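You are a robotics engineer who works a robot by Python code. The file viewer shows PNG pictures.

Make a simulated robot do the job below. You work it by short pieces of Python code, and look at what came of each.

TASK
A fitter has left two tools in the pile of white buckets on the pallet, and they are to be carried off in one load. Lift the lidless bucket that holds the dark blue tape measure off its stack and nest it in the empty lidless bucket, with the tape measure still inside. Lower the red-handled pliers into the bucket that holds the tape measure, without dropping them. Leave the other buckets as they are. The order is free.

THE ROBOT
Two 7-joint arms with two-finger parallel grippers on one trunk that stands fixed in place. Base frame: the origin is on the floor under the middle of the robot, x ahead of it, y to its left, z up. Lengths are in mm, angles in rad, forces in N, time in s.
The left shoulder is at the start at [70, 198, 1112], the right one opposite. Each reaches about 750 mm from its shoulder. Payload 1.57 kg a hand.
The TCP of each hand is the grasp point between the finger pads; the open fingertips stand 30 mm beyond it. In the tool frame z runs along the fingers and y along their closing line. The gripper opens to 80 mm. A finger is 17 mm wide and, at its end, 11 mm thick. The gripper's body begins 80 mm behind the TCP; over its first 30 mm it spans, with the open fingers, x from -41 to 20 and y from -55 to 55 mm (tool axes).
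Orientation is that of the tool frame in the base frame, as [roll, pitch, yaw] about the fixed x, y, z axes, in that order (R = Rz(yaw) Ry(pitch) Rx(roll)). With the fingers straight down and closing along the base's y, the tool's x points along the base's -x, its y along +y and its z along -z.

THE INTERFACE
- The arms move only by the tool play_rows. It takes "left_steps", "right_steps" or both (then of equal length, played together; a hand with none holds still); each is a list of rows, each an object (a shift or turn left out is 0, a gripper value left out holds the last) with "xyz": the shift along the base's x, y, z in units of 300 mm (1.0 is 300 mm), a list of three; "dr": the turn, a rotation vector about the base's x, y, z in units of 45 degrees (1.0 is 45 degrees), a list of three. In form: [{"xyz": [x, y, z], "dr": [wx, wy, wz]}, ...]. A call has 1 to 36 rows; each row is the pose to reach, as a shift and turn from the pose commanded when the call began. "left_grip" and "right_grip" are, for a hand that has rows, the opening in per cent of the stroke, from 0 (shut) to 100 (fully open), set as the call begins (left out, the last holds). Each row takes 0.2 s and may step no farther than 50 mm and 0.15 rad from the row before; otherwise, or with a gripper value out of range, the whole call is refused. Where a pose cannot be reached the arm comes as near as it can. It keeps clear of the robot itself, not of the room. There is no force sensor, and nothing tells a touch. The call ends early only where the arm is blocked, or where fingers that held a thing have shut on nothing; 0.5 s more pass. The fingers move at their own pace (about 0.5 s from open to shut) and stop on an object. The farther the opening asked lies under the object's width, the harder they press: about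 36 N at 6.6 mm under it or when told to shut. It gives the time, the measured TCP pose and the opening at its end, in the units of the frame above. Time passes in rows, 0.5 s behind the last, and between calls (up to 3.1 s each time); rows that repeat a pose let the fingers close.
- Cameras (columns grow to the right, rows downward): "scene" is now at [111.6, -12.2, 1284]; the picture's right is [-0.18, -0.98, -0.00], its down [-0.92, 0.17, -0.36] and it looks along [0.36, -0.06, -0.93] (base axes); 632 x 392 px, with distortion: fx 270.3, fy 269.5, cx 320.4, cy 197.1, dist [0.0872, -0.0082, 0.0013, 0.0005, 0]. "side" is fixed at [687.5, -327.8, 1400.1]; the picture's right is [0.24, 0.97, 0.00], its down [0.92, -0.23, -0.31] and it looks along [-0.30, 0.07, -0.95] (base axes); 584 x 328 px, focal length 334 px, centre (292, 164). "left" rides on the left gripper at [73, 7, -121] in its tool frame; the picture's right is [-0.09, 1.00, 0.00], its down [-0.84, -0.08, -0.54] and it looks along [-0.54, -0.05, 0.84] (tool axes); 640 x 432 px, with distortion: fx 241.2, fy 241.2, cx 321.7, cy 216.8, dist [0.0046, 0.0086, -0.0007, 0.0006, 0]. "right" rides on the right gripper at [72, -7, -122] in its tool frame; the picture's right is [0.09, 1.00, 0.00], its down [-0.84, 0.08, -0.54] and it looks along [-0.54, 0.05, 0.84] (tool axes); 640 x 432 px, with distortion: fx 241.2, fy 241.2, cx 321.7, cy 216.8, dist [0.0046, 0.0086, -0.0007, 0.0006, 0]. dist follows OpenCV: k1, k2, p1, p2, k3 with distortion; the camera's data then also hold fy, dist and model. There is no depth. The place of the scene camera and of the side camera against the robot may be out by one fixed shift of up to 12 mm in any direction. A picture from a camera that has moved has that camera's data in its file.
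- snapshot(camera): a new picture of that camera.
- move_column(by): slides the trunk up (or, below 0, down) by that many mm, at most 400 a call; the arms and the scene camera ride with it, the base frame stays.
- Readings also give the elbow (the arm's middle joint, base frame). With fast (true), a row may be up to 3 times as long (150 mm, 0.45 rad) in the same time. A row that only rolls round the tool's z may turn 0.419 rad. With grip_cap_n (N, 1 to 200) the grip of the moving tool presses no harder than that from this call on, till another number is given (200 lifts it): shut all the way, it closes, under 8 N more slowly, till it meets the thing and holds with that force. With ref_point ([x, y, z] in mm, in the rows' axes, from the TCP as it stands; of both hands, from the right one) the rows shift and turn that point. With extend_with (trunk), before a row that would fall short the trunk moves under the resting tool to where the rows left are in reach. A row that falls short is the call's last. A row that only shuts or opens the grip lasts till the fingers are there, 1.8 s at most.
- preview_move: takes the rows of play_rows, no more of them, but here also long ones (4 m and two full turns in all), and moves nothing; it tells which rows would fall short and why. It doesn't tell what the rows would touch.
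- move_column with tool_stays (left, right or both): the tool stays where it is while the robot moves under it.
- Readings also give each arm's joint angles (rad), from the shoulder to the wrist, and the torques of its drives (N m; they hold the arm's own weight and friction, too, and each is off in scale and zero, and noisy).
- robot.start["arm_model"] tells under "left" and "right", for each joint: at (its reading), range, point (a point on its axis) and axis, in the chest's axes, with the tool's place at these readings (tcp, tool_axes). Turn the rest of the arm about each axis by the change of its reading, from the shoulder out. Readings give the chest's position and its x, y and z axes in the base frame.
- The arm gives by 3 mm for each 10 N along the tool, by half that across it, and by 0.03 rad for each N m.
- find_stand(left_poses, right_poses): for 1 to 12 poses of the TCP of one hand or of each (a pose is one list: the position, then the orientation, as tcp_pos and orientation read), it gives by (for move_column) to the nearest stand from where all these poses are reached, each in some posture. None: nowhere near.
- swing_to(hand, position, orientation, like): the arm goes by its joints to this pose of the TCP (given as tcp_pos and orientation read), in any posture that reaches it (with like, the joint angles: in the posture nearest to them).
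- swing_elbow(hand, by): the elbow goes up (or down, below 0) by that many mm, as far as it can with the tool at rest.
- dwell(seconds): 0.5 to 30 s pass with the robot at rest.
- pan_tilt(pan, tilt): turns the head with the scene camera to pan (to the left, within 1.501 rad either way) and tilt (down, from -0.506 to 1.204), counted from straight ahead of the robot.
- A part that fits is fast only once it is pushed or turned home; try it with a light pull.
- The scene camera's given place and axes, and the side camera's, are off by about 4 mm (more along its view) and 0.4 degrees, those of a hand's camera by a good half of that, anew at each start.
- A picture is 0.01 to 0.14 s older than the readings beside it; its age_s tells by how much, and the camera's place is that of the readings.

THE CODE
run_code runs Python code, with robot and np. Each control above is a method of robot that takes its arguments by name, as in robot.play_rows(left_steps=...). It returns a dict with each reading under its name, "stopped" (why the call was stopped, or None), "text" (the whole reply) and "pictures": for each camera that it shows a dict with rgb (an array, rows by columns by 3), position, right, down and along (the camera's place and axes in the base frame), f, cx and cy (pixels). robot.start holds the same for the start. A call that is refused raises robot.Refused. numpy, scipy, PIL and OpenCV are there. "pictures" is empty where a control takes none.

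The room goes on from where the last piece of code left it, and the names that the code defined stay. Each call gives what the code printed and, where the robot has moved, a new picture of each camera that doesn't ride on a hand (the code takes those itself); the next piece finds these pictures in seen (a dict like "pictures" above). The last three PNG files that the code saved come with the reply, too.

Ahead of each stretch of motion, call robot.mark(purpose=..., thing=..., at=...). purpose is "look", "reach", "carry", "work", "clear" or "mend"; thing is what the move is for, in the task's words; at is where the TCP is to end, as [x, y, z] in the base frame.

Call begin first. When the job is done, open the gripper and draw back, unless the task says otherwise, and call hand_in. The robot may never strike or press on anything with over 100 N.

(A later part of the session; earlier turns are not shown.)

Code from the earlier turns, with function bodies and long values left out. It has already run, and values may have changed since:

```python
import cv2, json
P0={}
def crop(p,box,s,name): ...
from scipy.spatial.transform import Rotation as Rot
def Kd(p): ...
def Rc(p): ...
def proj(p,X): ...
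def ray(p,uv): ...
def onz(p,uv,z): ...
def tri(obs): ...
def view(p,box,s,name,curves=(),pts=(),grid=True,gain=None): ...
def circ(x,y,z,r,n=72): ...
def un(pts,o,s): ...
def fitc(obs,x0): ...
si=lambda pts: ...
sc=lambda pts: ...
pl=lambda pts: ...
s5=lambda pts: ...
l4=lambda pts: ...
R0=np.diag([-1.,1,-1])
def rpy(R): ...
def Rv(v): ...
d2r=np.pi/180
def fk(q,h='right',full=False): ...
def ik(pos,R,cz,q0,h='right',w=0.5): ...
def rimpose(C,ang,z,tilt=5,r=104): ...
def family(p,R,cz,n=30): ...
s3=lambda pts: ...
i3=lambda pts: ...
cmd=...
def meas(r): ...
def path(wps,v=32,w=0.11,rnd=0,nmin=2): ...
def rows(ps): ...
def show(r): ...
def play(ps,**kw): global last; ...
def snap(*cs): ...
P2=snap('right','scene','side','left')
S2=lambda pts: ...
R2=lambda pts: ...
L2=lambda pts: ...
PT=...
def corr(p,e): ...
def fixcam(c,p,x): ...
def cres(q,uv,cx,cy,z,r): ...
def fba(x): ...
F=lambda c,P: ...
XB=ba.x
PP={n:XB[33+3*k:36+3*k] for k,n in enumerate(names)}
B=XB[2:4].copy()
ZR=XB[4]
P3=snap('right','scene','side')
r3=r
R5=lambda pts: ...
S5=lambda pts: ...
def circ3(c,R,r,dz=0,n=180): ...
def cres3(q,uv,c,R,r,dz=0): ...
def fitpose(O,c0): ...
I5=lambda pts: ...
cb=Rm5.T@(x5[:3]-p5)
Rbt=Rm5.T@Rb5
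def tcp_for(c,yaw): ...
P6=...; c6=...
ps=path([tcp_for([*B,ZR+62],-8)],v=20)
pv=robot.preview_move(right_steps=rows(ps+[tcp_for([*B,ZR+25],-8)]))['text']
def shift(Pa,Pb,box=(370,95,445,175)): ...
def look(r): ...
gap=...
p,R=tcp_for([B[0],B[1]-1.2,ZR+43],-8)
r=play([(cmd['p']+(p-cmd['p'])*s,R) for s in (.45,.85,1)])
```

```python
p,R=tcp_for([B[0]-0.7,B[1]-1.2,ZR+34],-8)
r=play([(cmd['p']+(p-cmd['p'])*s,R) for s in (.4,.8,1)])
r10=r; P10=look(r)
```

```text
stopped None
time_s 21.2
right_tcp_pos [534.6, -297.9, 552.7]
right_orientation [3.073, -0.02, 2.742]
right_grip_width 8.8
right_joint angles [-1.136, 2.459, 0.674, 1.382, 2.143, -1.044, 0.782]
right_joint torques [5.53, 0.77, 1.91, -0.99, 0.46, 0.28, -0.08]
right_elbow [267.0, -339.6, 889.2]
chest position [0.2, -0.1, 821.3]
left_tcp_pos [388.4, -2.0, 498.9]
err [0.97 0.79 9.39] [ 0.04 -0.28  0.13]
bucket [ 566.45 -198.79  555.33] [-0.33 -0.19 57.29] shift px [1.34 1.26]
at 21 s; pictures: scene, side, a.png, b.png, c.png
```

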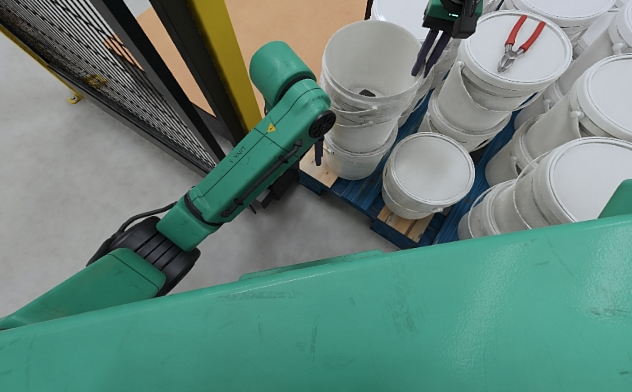

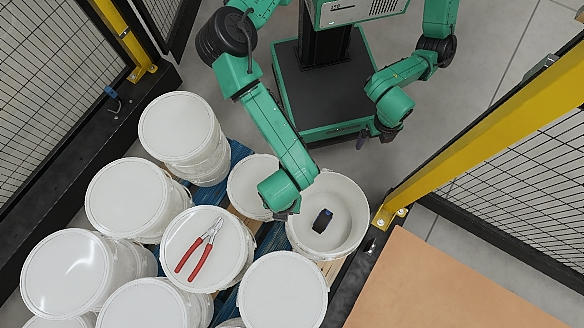

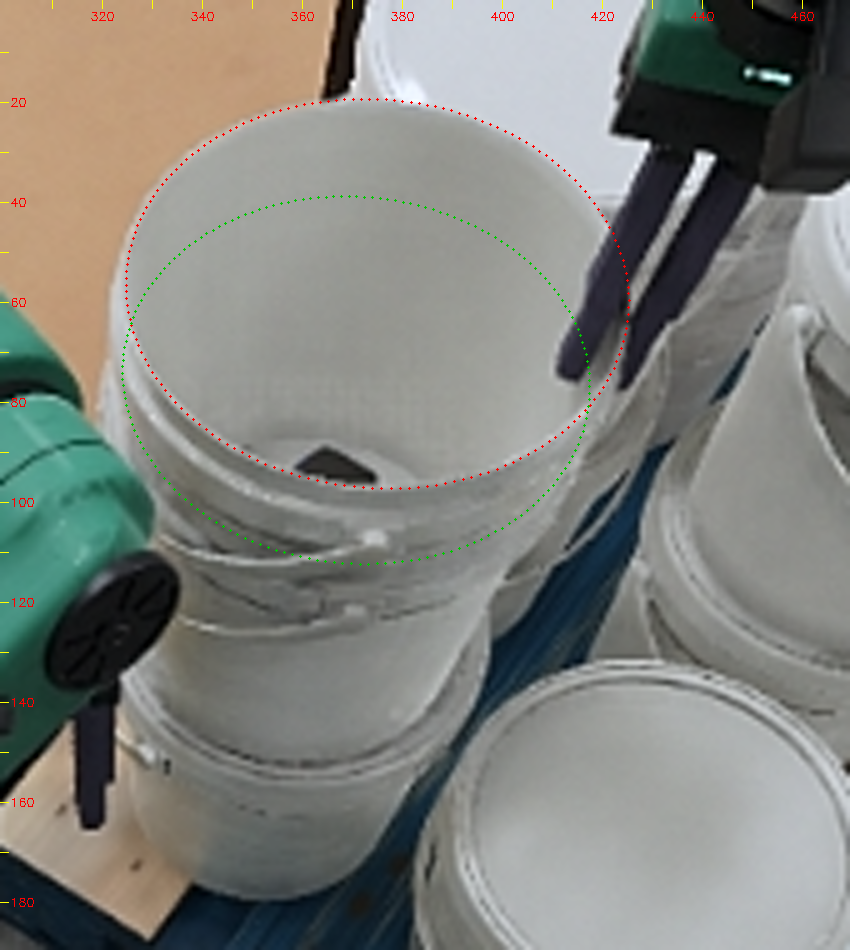

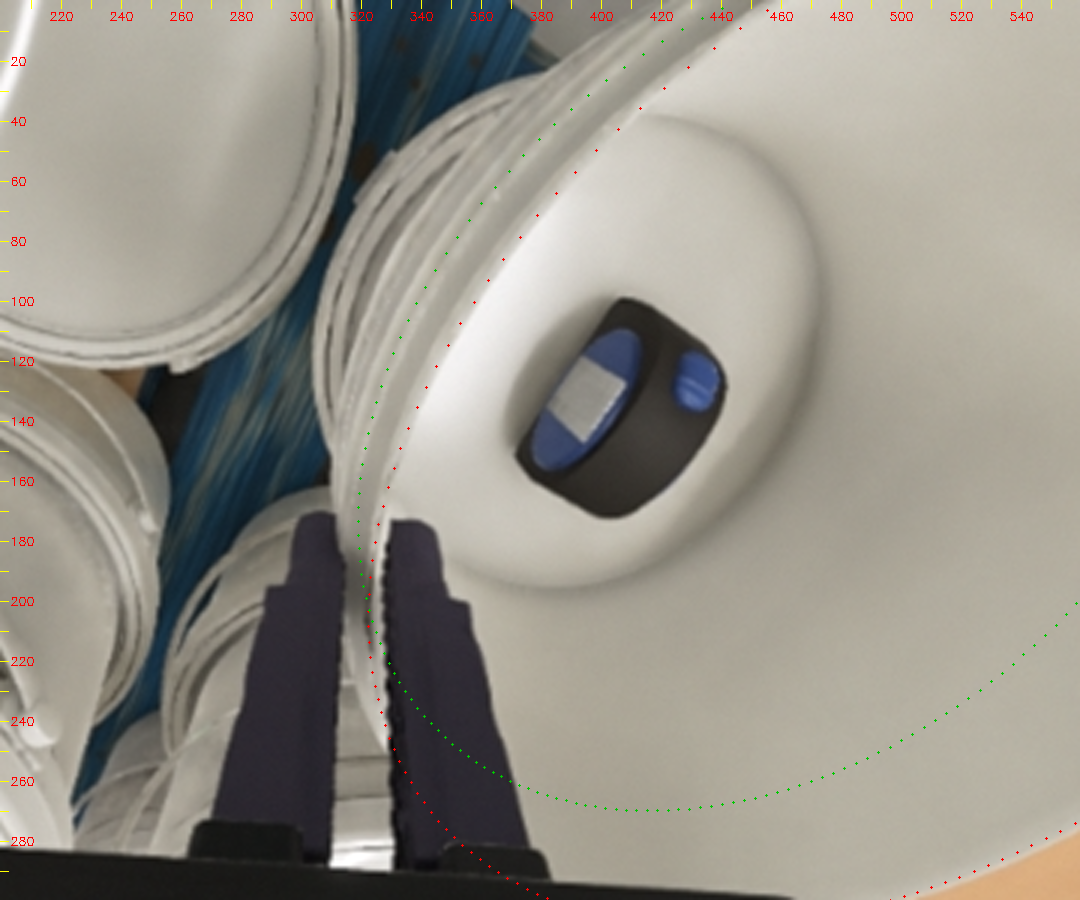

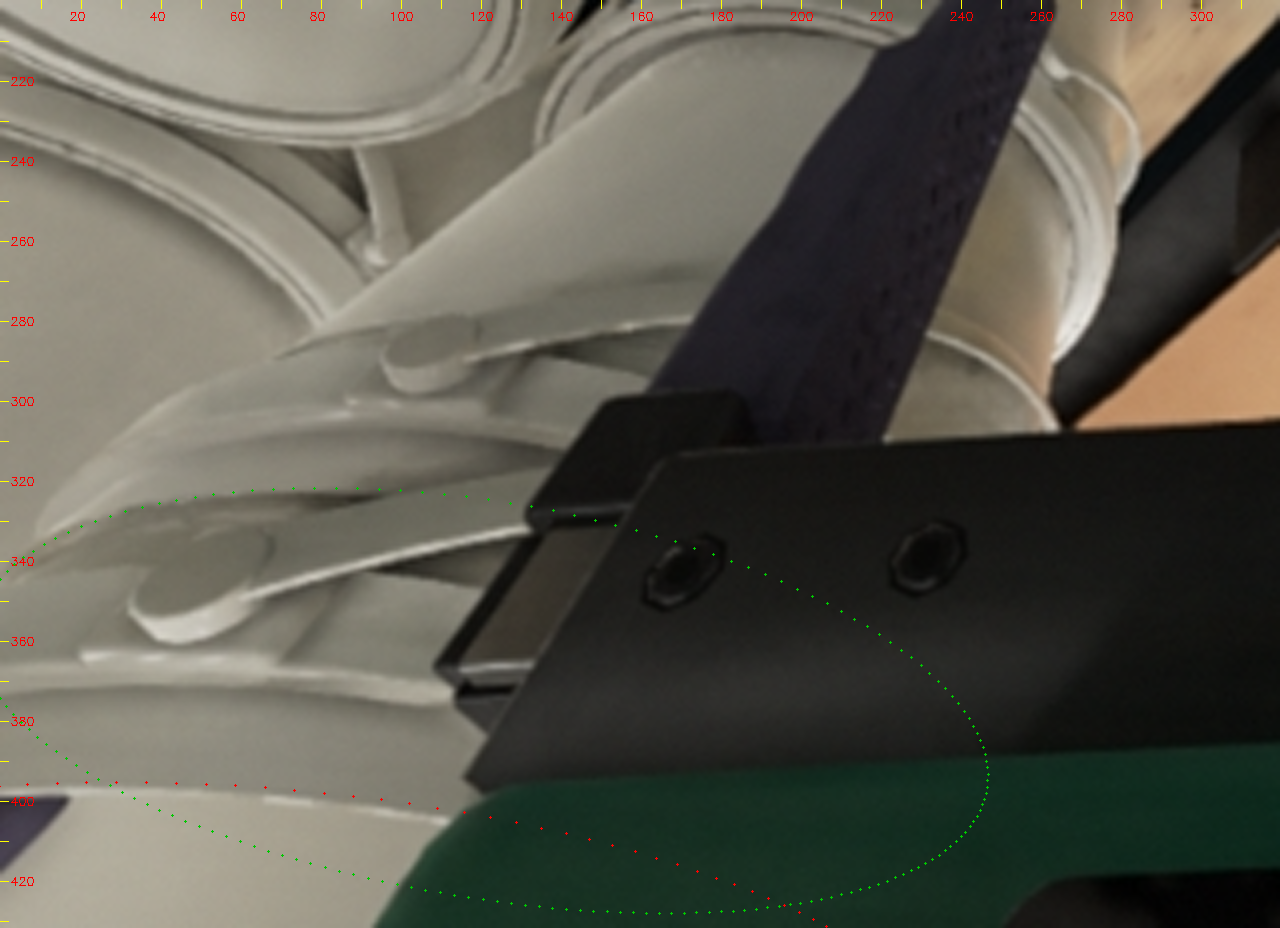

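```python
p=cmd['p']+[0.9,0.7,9.4]
robot.mark(purpose='clear',thing='lidless bucket that holds the tape measure',at=(p+[0,0,60]).tolist())
r=play([(p,cmd['R']),(p,cmd['R'])],right_grip=50); r11=r
P11=look(r)
view(F('side',P11),(265,150,395,275),8,'c.png',curves=[circ(566,-198.5,555,104,180),circ(566,-198.5,381,90.5,180)])
view(F('right',P11),(200,0,640,330),3,'b.png',curves=[circ(566,-198.5,555,104,180),circ(566,-198.5,381,90.5,180)])
T6=onz(F('side',P6),un([(530,402),(603,443),(497,613),(426,570)],(255,140),7),c6[2]-174+30)-c6; print(T6,T6.mean(0))
```

```text
stopped None
time_s 22.0
right_tcp_pos [533.7, -297.3, 552.4]
right_orientation [3.077, -0.026, 2.74]
right_grip_width 39.5
right_joint angles [-1.126, 2.459, 0.67, 1.393, 2.143, -1.049, 0.792]
right_joint torques [10.39, 1.74, 4.59, -3.87, -0.87, -0.05, -0.08]
right_elbow [264.8, -341.3, 890.1]
chest position [2.8, 0.3, 821.3]
left_tcp_pos [390.8, -3.7, 500.8]
err [-0.83  0.69 -0.31] [-0.03  0.12  0.02]
bucket [ 565.76 -198.25  554.67] [ 0.07 -0.12 57.3 ] shift px [-0.33  2.29]
[[ -32.9    14.99 -144.  ]
 [ -12.13   36.48 -144.  ]
 [  37.35  -16.91 -144.  ]
 [  16.8   -37.34 -144.  ]] [   2.28   -0.69 -144.  ]
at 22 s; pictures: scene, side, a.png, c.png, b.png
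```

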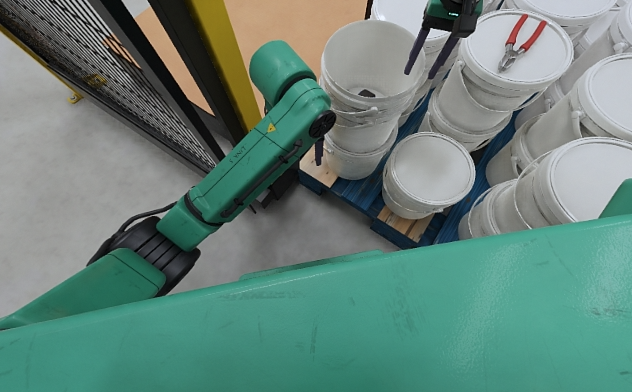

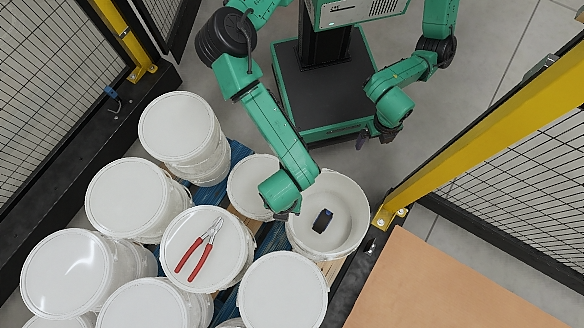

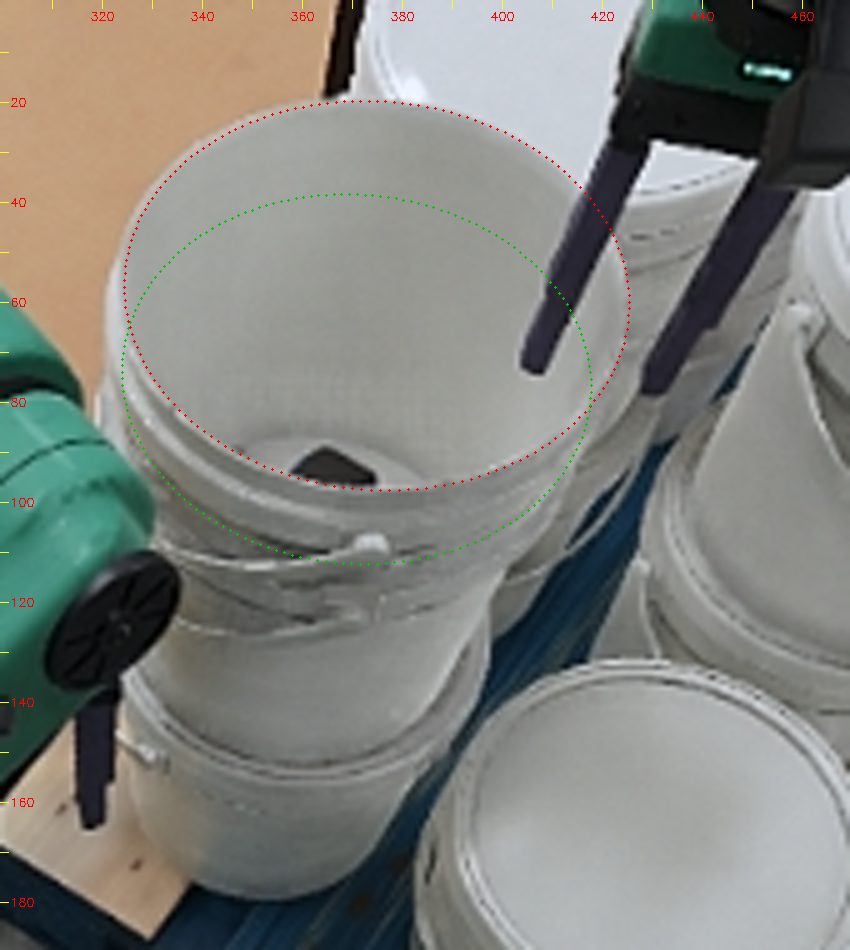

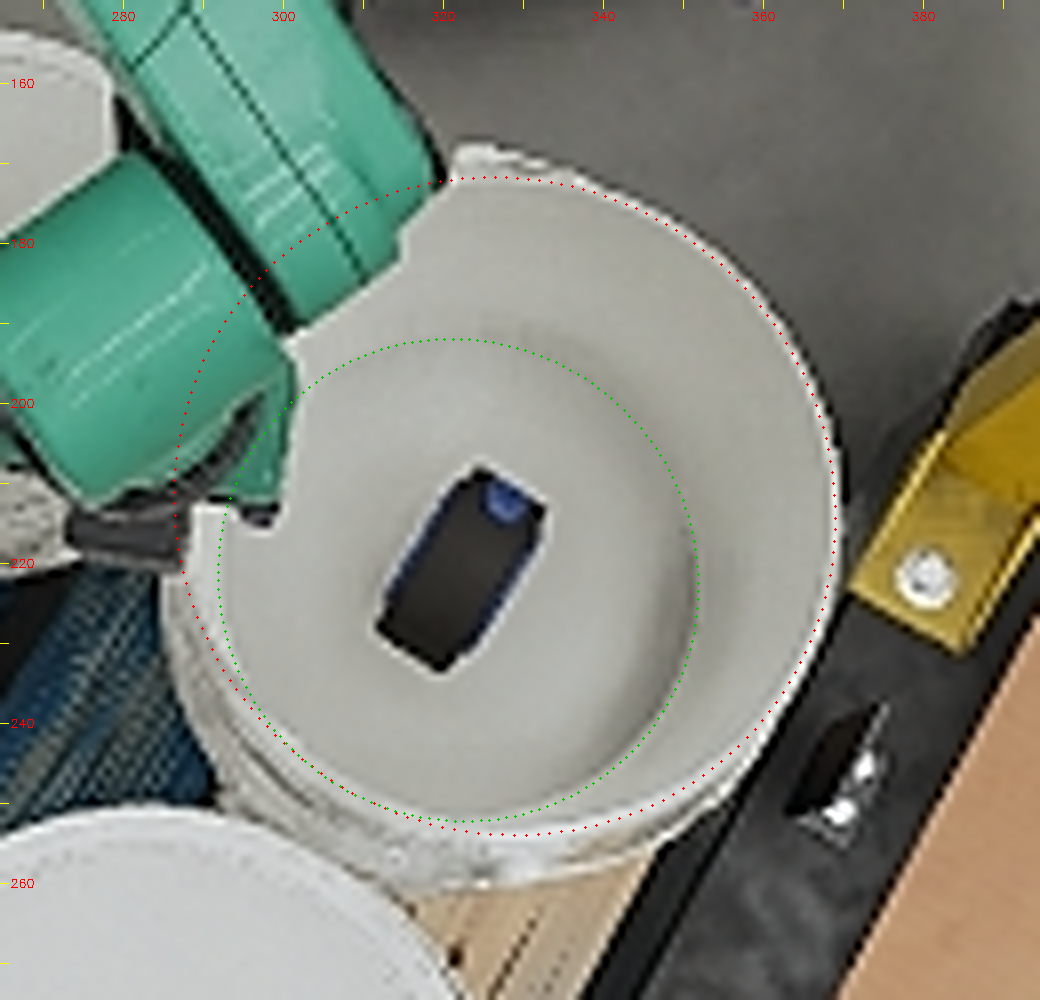

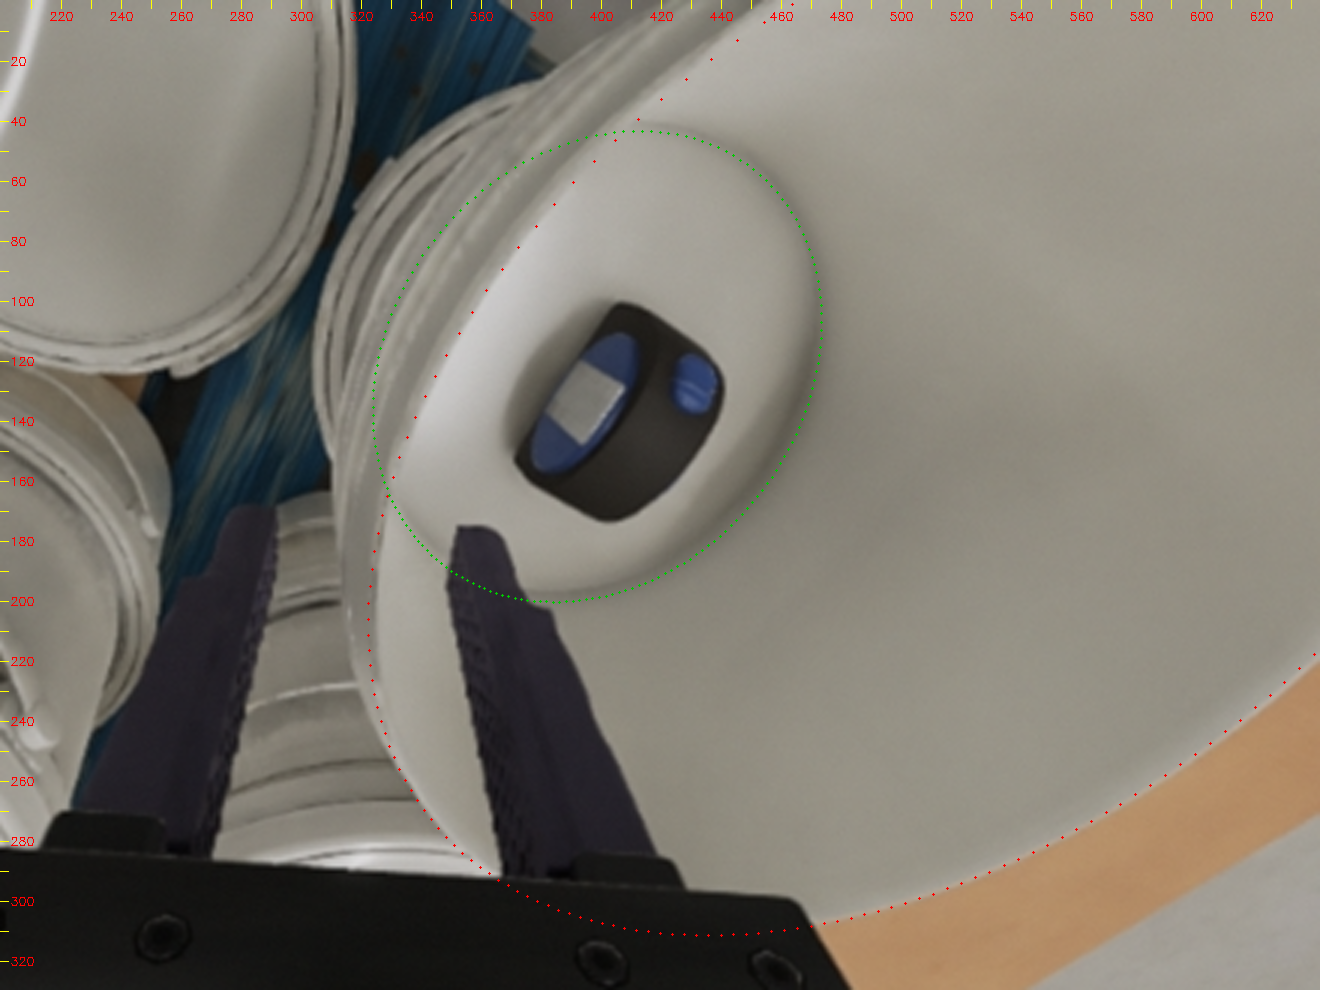

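```python
def toolgrid(r,xs=(-41,-60,-80),zs=(-80,-110,-140,-170)):
    p,R=meas(r); return [np.array([[x,y,z] for z in np.arange(-170,-79,10) for y in (0,)])@R.T+p for x in xs]+[np.array([[0,0,z] for z in np.arange(-210,31,10)])@R.T+p]
view(F('side',P0),(200,0,300,100),10,'a.png',curves=toolgrid(robot.start),gain=(0,170))
view(F('side',P3),(150,95,250,195),10,'b.png',curves=toolgrid(r3),gain=(0,170))
view(F('scene',P3),(480,10,632,160),7,'c.png',curves=toolgrid(r3),gain=(0,170))
```

```text
at 22 s; pictures: a.png, b.png, c.png
```

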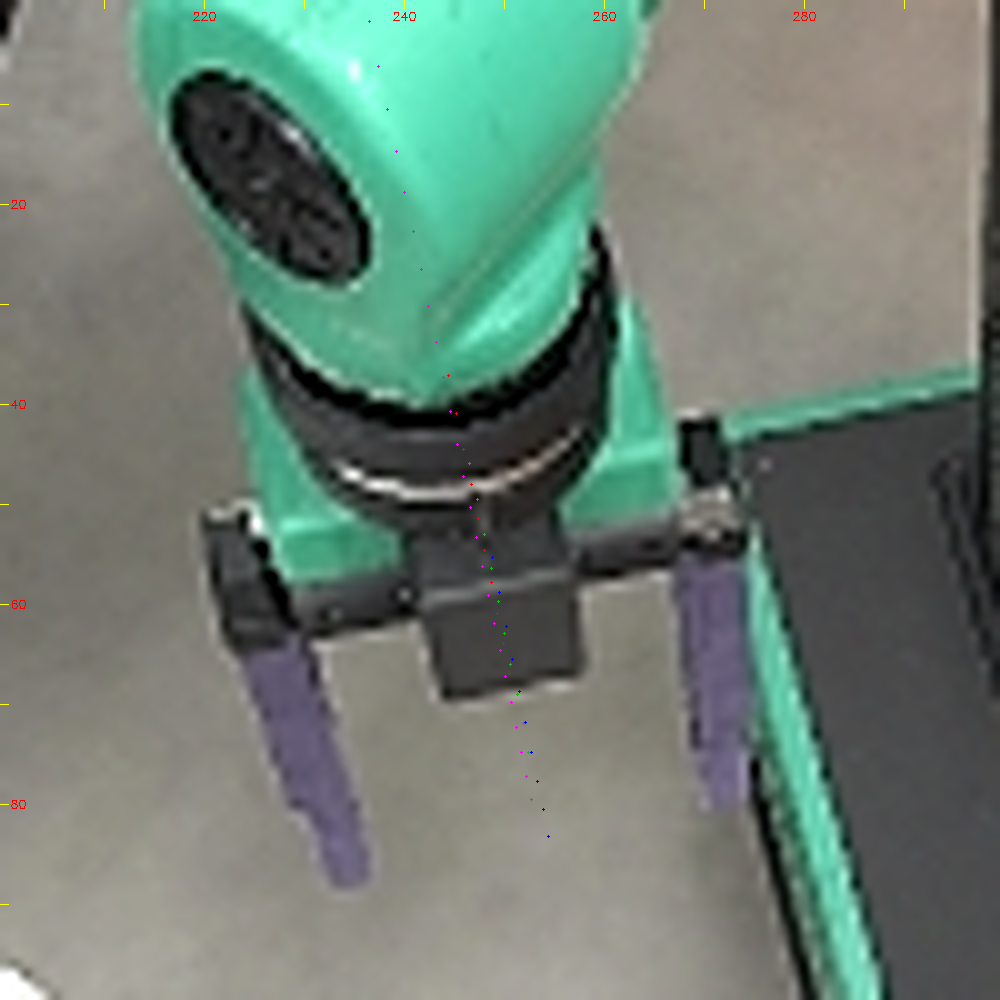

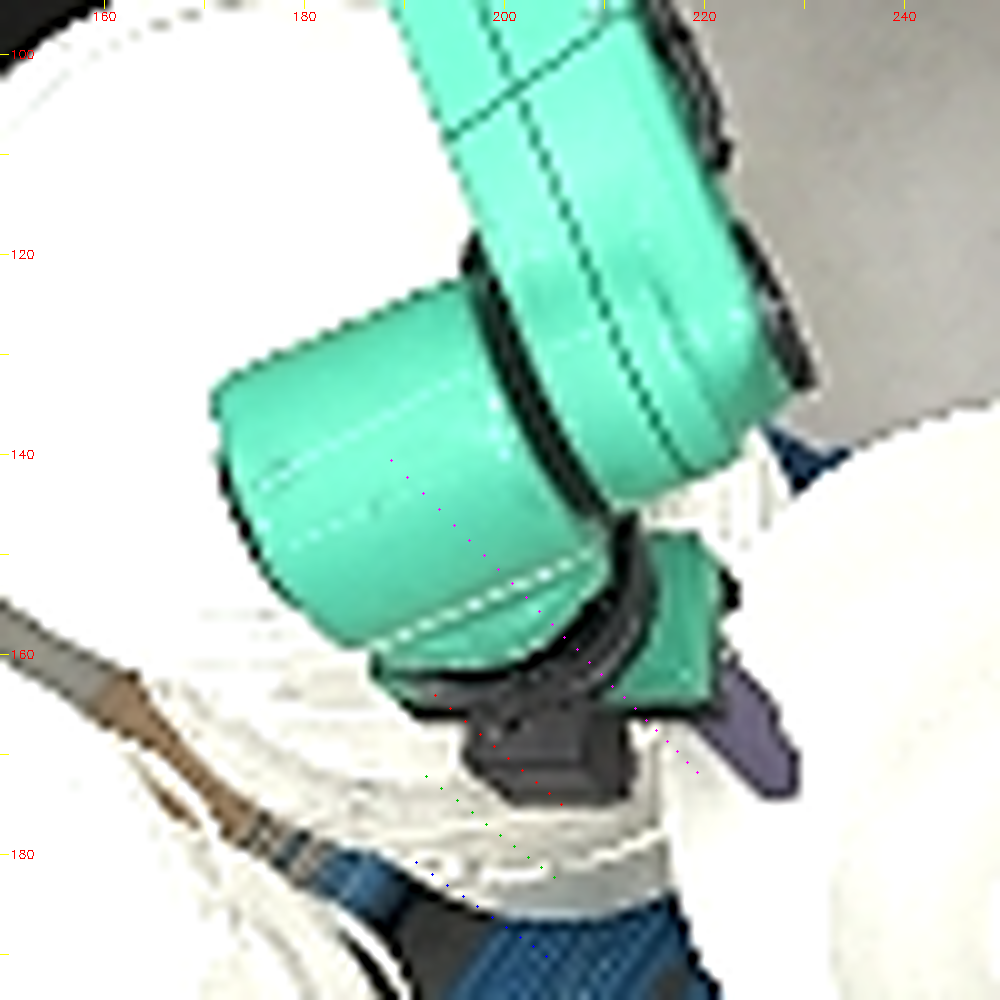

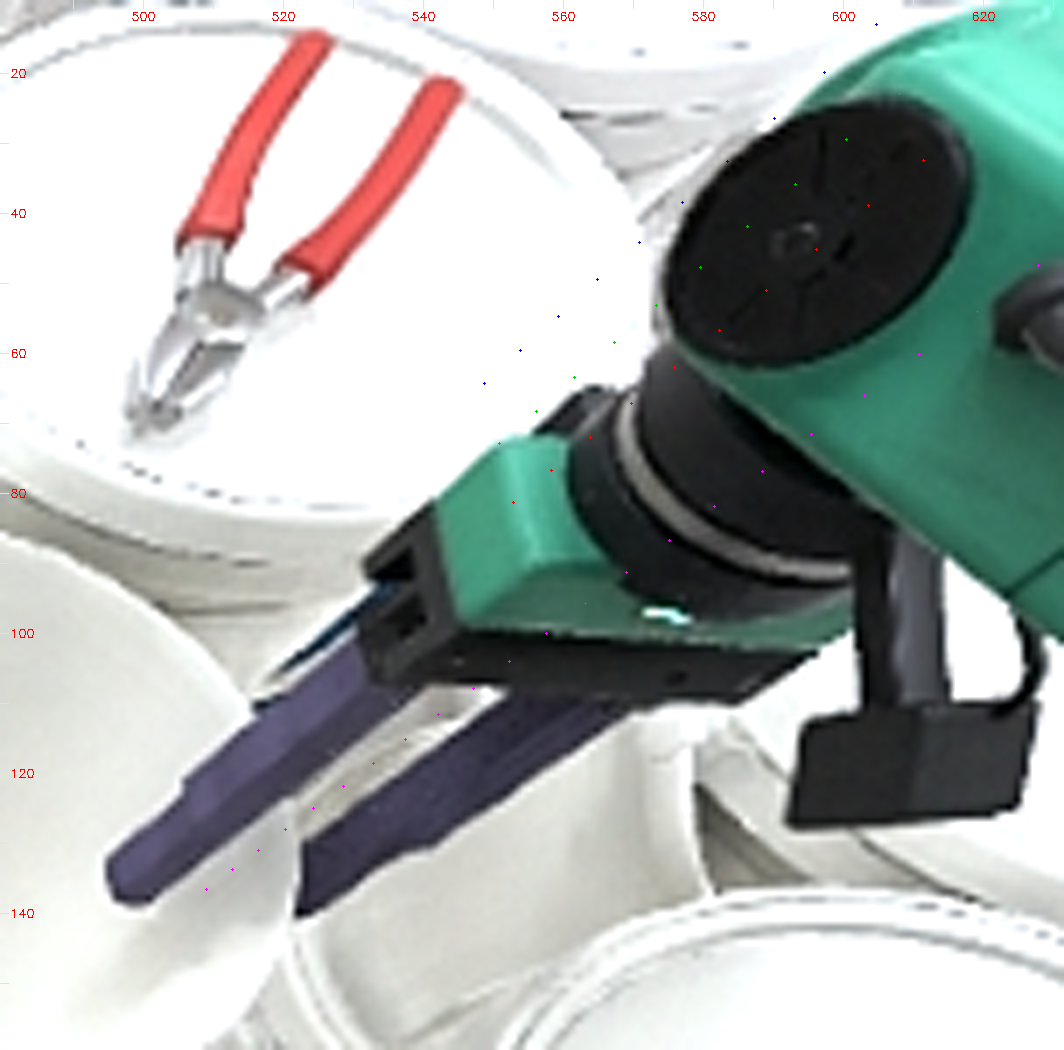

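```python
he=(PP['h1e']+PP['h2e'])/2; hs=(PP['h1s']+PP['h2s'])/2
ax=he-PP['tip']; ax[2]=0; Lp=np.linalg.norm(ax); ax/=Lp; yawp=np.arctan2(ax[1],ax[0])/d2r; print(Lp,yawp,hs)
def Rt(yaw,th): return Rv([0,0,yaw*d2r])@Rv([0,-th*d2r,0])@R0
TH=26
Rp=Rt(yawp,TH); tipc=hs+ax*16; tipc[2]=521
gp=tipc-30*Rp[:,2]
NB=np.array([566,-198.,380])
def place(nd,ang,r_h,h,sgrip=84):
    n=np.array([np.cos(nd*d2r),np.sin(nd*d2r),0]); u=n*np.cos(ang*d2r)+np.array([0,0,np.sin(ang*d2r)])
    R=Rt(nd+180,TH-ang); return NB+n*r_h+[0,0,6+h]+u*sgrip-30*R[:,2],R
up=(cmd['p']-cmd['R'][:,2]*58,cmd['R'])
for nd in [43,223]:
    wp=[up,(gp+[0,0,25]-Rp[:,2]*35,Rp),(gp,Rp),(gp+[0,0,70],Rp),place(nd,66,20,200),place(nd,66,27,0)]
    wp.append((wp[-1][0]-wp[-1][1][:,2]*70+[0,0,90],wp[-1][1]))
    print(nd,[w[0] for w in wp]); print(robot.preview_move(right_steps=rows(wp))['text'])
    q=np.array(r11['right_joint angles'])
    for p,R in wp:
        q,e=ik(p,R,822,q); print(q,round(e,1),fk(q,full=True)[2][[3,5]].ravel()+[2,-2,822]*2)
```

```text
169.22451261107582 -44.48291316214141 [ 561.06 -517.05  524.79]
43 [array([ 534.33, -302.05,  610.56]), array([ 552.15, -508.3 ,  604.42]), array([ 563.09, -519.05,  547.96]), array([ 563.09, -519.05,  617.96]), array([ 591.51, -174.21,  685.72]), array([ 596.63, -169.44,  485.72]), array([ 563.72, -200.12,  629.34])]
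right hand would fall short: row 6 (row 6: joint 1, 2 at its end (1 is at the shoulder); short by 47.0 mm and 0.0 rad; another posture of the arm reaches the last pose; with extend_with the robot looks for a place from which the rows are in reach)
[-1.01  2.44  0.69  1.39  2.18 -1.18  0.78] 0.0 [ 253.14 -346.86  911.89  533.64 -316.88  820.05]
[-0.92  2.23  0.35  1.39  1.67 -0.79  1.15] 0.0 [ 214.14 -390.14  900.34  486.52 -443.91  793.19]
[-1.15  2.34  0.34  1.2   1.8  -0.63  1.1 ] 0.0 [ 246.24 -371.64  872.69  497.46 -454.65  736.73]
[-0.94  2.31  0.33  1.27  1.83 -0.79  1.03] 0.0 [ 227.43 -377.46  904.66  497.46 -454.66  806.73]
[-0.72  2.57  0.49  1.64  2.66 -0.47  2.62] 0.0 [ 231.41 -323.94  969.91  492.81 -266.45  846.56]
[-1.15  2.57  0.44  1.69  2.09  0.01  3.  ] 35.1 [ 277.87 -325.16  887.89  472.04 -265.46  671.34]
[-0.81  2.3   0.52  1.84  2.17 -0.38  2.87] 0.0 [ 215.62 -375.34  927.76  465.03 -292.35  790.19]
223 [array([ 534.33, -302.05,  610.56]), array([ 552.15, -508.3 ,  604.42]), array([ 563.09, -519.05,  547.96]), array([ 563.09, -519.05,  617.96]), array([ 540.49, -221.79,  685.72]), array([ 535.37, -226.56,  485.72]), array([ 568.28, -195.88,  629.34])]
right hand would fall short: row 5, 6, 7 (row 5: joint 1, 2 at its end (1 is at the shoulder); short by 154.0 mm and 0.942 rad; no clear posture reaches the last pose from here; it does with the tool turned by [0.052, -0.471, 0.244] rad about the base axes; with extend_with the robot looks for a place from which the rows are in reach)
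[-1.01  2.44  0.69  1.39  2.18 -1.18  0.78] 0.0 [ 253.14 -346.86  911.89  533.64 -316.88  820.05]
[-0.92  2.23  0.35  1.39  1.67 -0.79  1.15] 0.0 [ 214.14 -390.14  900.34  486.52 -443.91  793.19]
[-1.15  2.34  0.34  1.2   1.8  -0.63  1.1 ] 0.0 [ 246.24 -371.64  872.69  497.46 -454.65  736.73]
[-0.94  2.31  0.33  1.27  1.83 -0.79  1.03] 0.0 [ 227.43 -377.46  904.66  497.46 -454.66  806.73]
[-1.15  2.57  1.13  1.45  1.9  -1.96 -0.01] 94.2 [ 279.07 -313.98  902.95  541.39 -177.15  873.43]
[-1.15  2.57  0.7   1.67  1.9  -1.39  0.06] 141.6 [ 279.32 -319.95  892.92  503.32 -202.81  736.37]
[-1.15  2.57  1.03  1.52  1.9  -1.77  0.02] 131.5 [ 279.41 -315.02  900.55  533.9  -174.12  839.06]
at 22 s; pictures: scene, side
```

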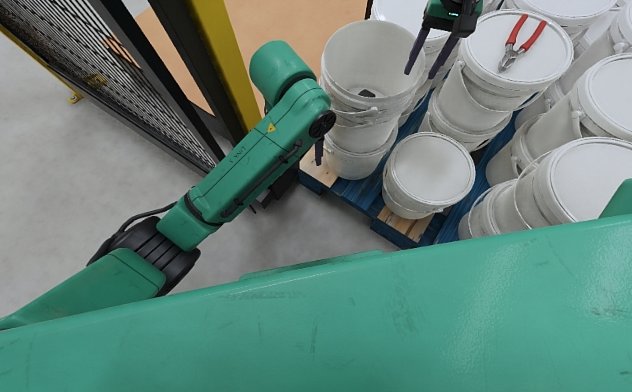

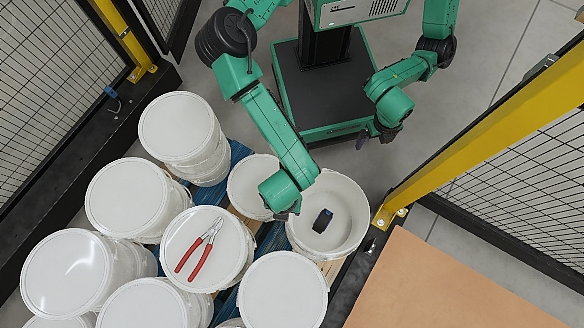

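```python
q=np.array([-0.72,2.57,0.49,1.64,2.66,-0.47,2.62])
for cz,h in [(702,80),(702,40),(702,0)]:
    q,e=ik(*place(43,66,27,h),cz,q); print(q,round(e,1))
pre2=gp+[0,0,20]-Rp[:,2]*22
ps=path([(up[0]+[0,0,6],up[1]),(pre2+[-8,25,28],Rt(yawp,TH-2)),(pre2,Rp)],v=30,rnd=12)
for p,R in ps: print(p,p+30*R[:,2])
pv=robot.preview_move(right_steps=rows(ps))['text'];print(len(ps),pv)
if pv.startswith('every row'):
    robot.mark(purpose='reach',thing='red-handled pliers',at=gp.tolist())
    r=play(ps,right_grip=86); r12=r
    P12=snap('right','scene','side')
    pts3=np.array([PP[k] for k in ['tip','pivot','h1s','h2s','h1e','h2e']])
    view(F('right',P12),(190,60,450,300),5,'a.png',pts=proj(F('right',P12),pts3))
    view(F('side',P12),(265,150,395,275),8,'b.png',curves=[circ(566,-198,554,104,180),circ(566,-198,380,90.5,180)])
```

```text
[-0.75  2.57  0.52  1.62  2.62 -0.48  2.66] 0.0
[-0.84  2.57  0.52  1.63  2.6  -0.39  2.64] 0.0
[-0.95  2.57  0.53  1.61  2.56 -0.31  2.63] 0.0
[ 534.5  -298.6   562.29] [ 534.61 -296.49  532.37]
[ 534.44 -299.82  581.46] [ 534.55 -297.72  551.53]
[ 534.52 -303.77  607.94] [ 534.63 -301.66  578.02]
[ 536.02 -324.57  616.32] [ 537.4  -323.6   586.37]
[ 538.16 -353.17  616.34] [ 541.11 -353.73  586.49]
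[ 540.31 -381.9   616.21] [ 544.72 -384.07  586.61]
[ 542.47 -410.64  616.08] [ 548.22 -414.48  586.89]
[ 544.62 -439.37  615.95] [ 551.6  -444.95  587.31]
[ 546.81 -468.    615.62] [ 554.87 -475.35  587.68]
[ 550.4  -493.02  607.7 ] [ 559.28 -501.74  580.41]
[ 554.22 -506.02  594.72] [ 563.43 -515.07  567.64]
[ 556.21 -512.29  587.74] [ 565.6  -521.5   560.77]
12 every row is in reach
stopped None
time_s 24.8
right_tcp_pos [555.8, -512.2, 588.7]
right_orientation [-3.141, 0.45, 2.364]
right_grip_width 68.9
right_joint angles [-0.97, 2.253, 0.349, 1.349, 1.691, -0.754, 1.143]
right_joint torques [9.64, 4.72, 3.88, -4.32, -1.29, 0.17, -0.01]
right_elbow [219.6, -383.6, 894.2]
chest position [2.7, -0.2, 821.4]
left_tcp_pos [390.8, -3.6, 500.6]
err [-0.41  0.09  0.96] [ 0.13  0.18 -0.08]
at 25 s; pictures: scene, side, a.png, b.png
```

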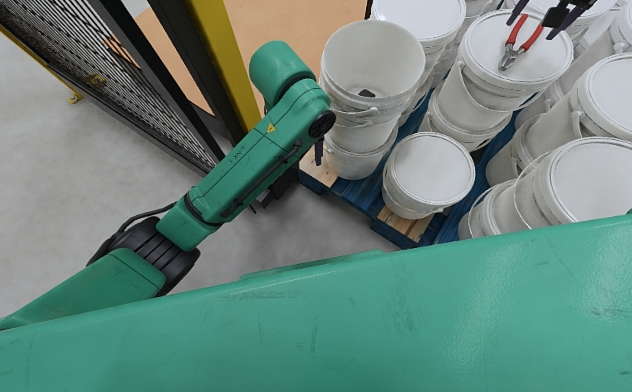

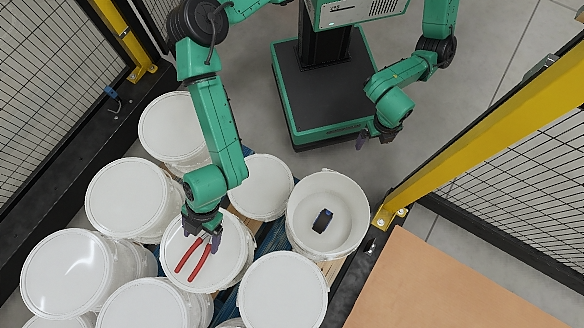

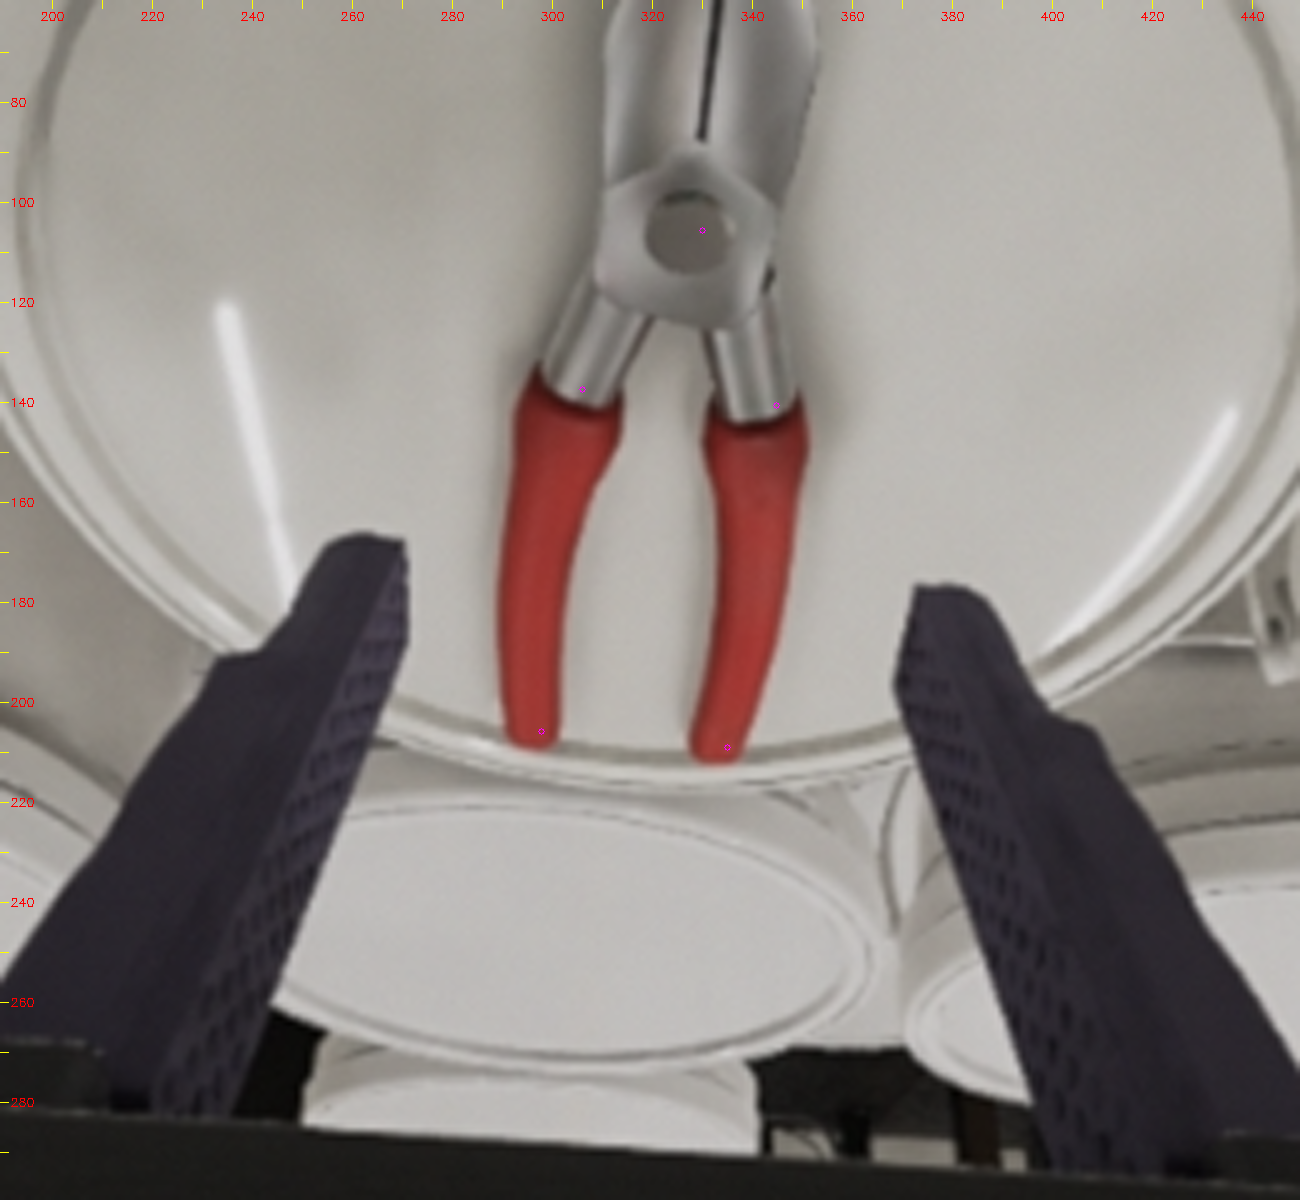

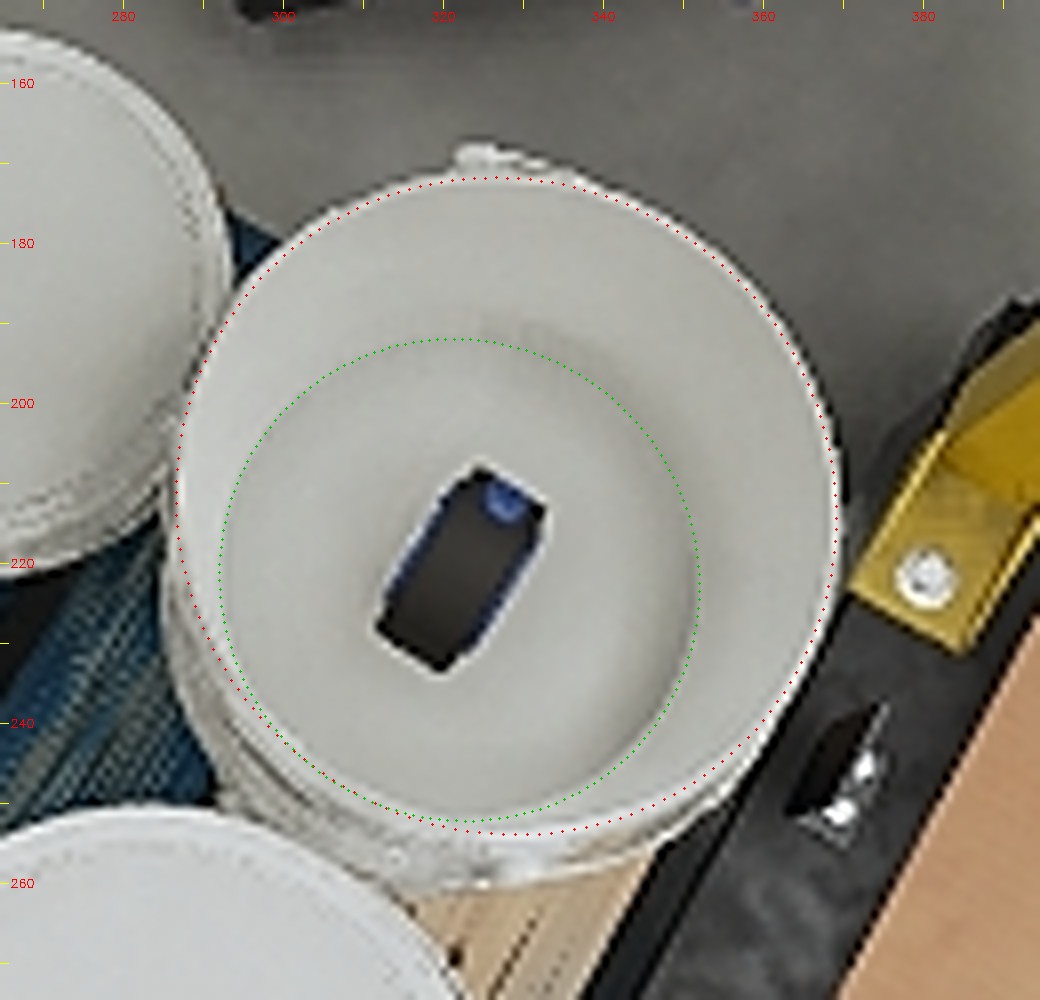

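```python
H=lambda pts:un(pts,(190,60),5)
q12=F('right',P12)
for n,uv in [('pivot',(688,233)),('h1s',(582,392)),('h2s',(755,405)),('h1e',(531,735)),('h2e',(714,749))]:
    print(n,tri([(fixcam(c,p,XB),u) for c,p,u in PT[n]]+[(q12,H(uv))]*2)[0], onz(q12,H(uv),PP[n][2]))
print('lid ring inner foot',fitc([(q12,H([(50,200),(70,350),(130,470),(400,697),(620,745),(800,744),(1060,640),(1200,520),(1280,330),(1270,120),(90,30)])),
 (F('scene',P2),S2([(970,78),(880,108),(820,160),(806,220),(1220,160),(1272,240)]))],[573,-527,513,97]))
edge=onz(q12,H([(514,440),(808,452),(503,520),(797,535),(497,620),(783,635)]),521); print(edge,(edge[::2]+edge[1::2])/2,np.linalg.norm(edge[::2]-edge[1::2],axis=1))
mid=(edge[2]+edge[3])/2; lat=np.array([-ax[1],ax[0],0]); dl=(mid-tipc)@lat; print(dl)
tipc2=tipc+lat*dl; tipc2[2]=518.5
gp=tipc2-30*Rp[:,2]
ps=path([(gp,Rp)],v=14)
pv=robot.preview_move(right_steps=rows(ps))['text'];print(len(ps),pv)
if pv.startswith('every row'):
    r=play(ps); r13=r
    P13=snap('right','scene','side')
    view(F('right',P13),(190,20,450,300),4,'a.png',pts=proj(F('right',P13),pts3))
    view(F('scene',P13),(470,0,590,90),10,'b.png')
```

```text
pivot [ 539.49 -496.72  527.42] [[ 538.68 -497.47  528.33]]
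h1s [ 550.89 -527.93  524.85] [[ 551.42 -528.28  524.67]]
h2s [ 570.81 -507.86  523.97] [[ 569.21 -508.76  524.9 ]]
h1e [ 616.33 -601.78  522.56] [[ 616.58 -604.19  522.43]]
h2e [ 645.74 -572.72  522.  ] [[ 644.7  -574.26  522.64]]
lid ring inner foot (array([ 572.9 , -530.81,  514.07,   95.86]), array([ 0. ,  0.5,  0.3,  3.3,  0.6,  2.4, -0. ,  1.4, -0.1, -0.3, -0.2, -1.8, -2.5,  0.3,  0.7, -3.7, -0.9]))
[[ 554.04 -546.23  521.  ]
 [ 585.09 -509.58  521.  ]
 [ 565.95 -561.11  521.  ]
 [ 600.12 -521.85  521.  ]
 [ 584.81 -582.28  521.  ]
 [ 621.9  -539.84  521.  ]] [[ 569.56 -527.9   521.  ]
 [ 583.03 -541.48  521.  ]
 [ 603.36 -561.06  521.  ]] [48.03 52.04 56.37]
-2.0336074780017865
6 every row is in reach
stopped None
time_s 26.3
right_tcp_pos [559.7, -519.4, 544.5]
right_orientation [3.141, 0.452, 2.364]
right_grip_width 68.9
right_joint angles [-1.15, 2.288, 0.396, 1.232, 1.714, -0.663, 1.133]
right_joint torques [8.68, 2.8, 3.47, -4.74, -0.9, 0.06, -0.12]
right_elbow [238.1, -377.2, 867.4]
chest position [2.6, -0.0, 821.5]
left_tcp_pos [390.7, -3.6, 500.7]
err [-1.97  1.1  -0.96] [ 0.09  0.05 -0.06]
at 26 s; pictures: scene, side, a.png, b.png
```

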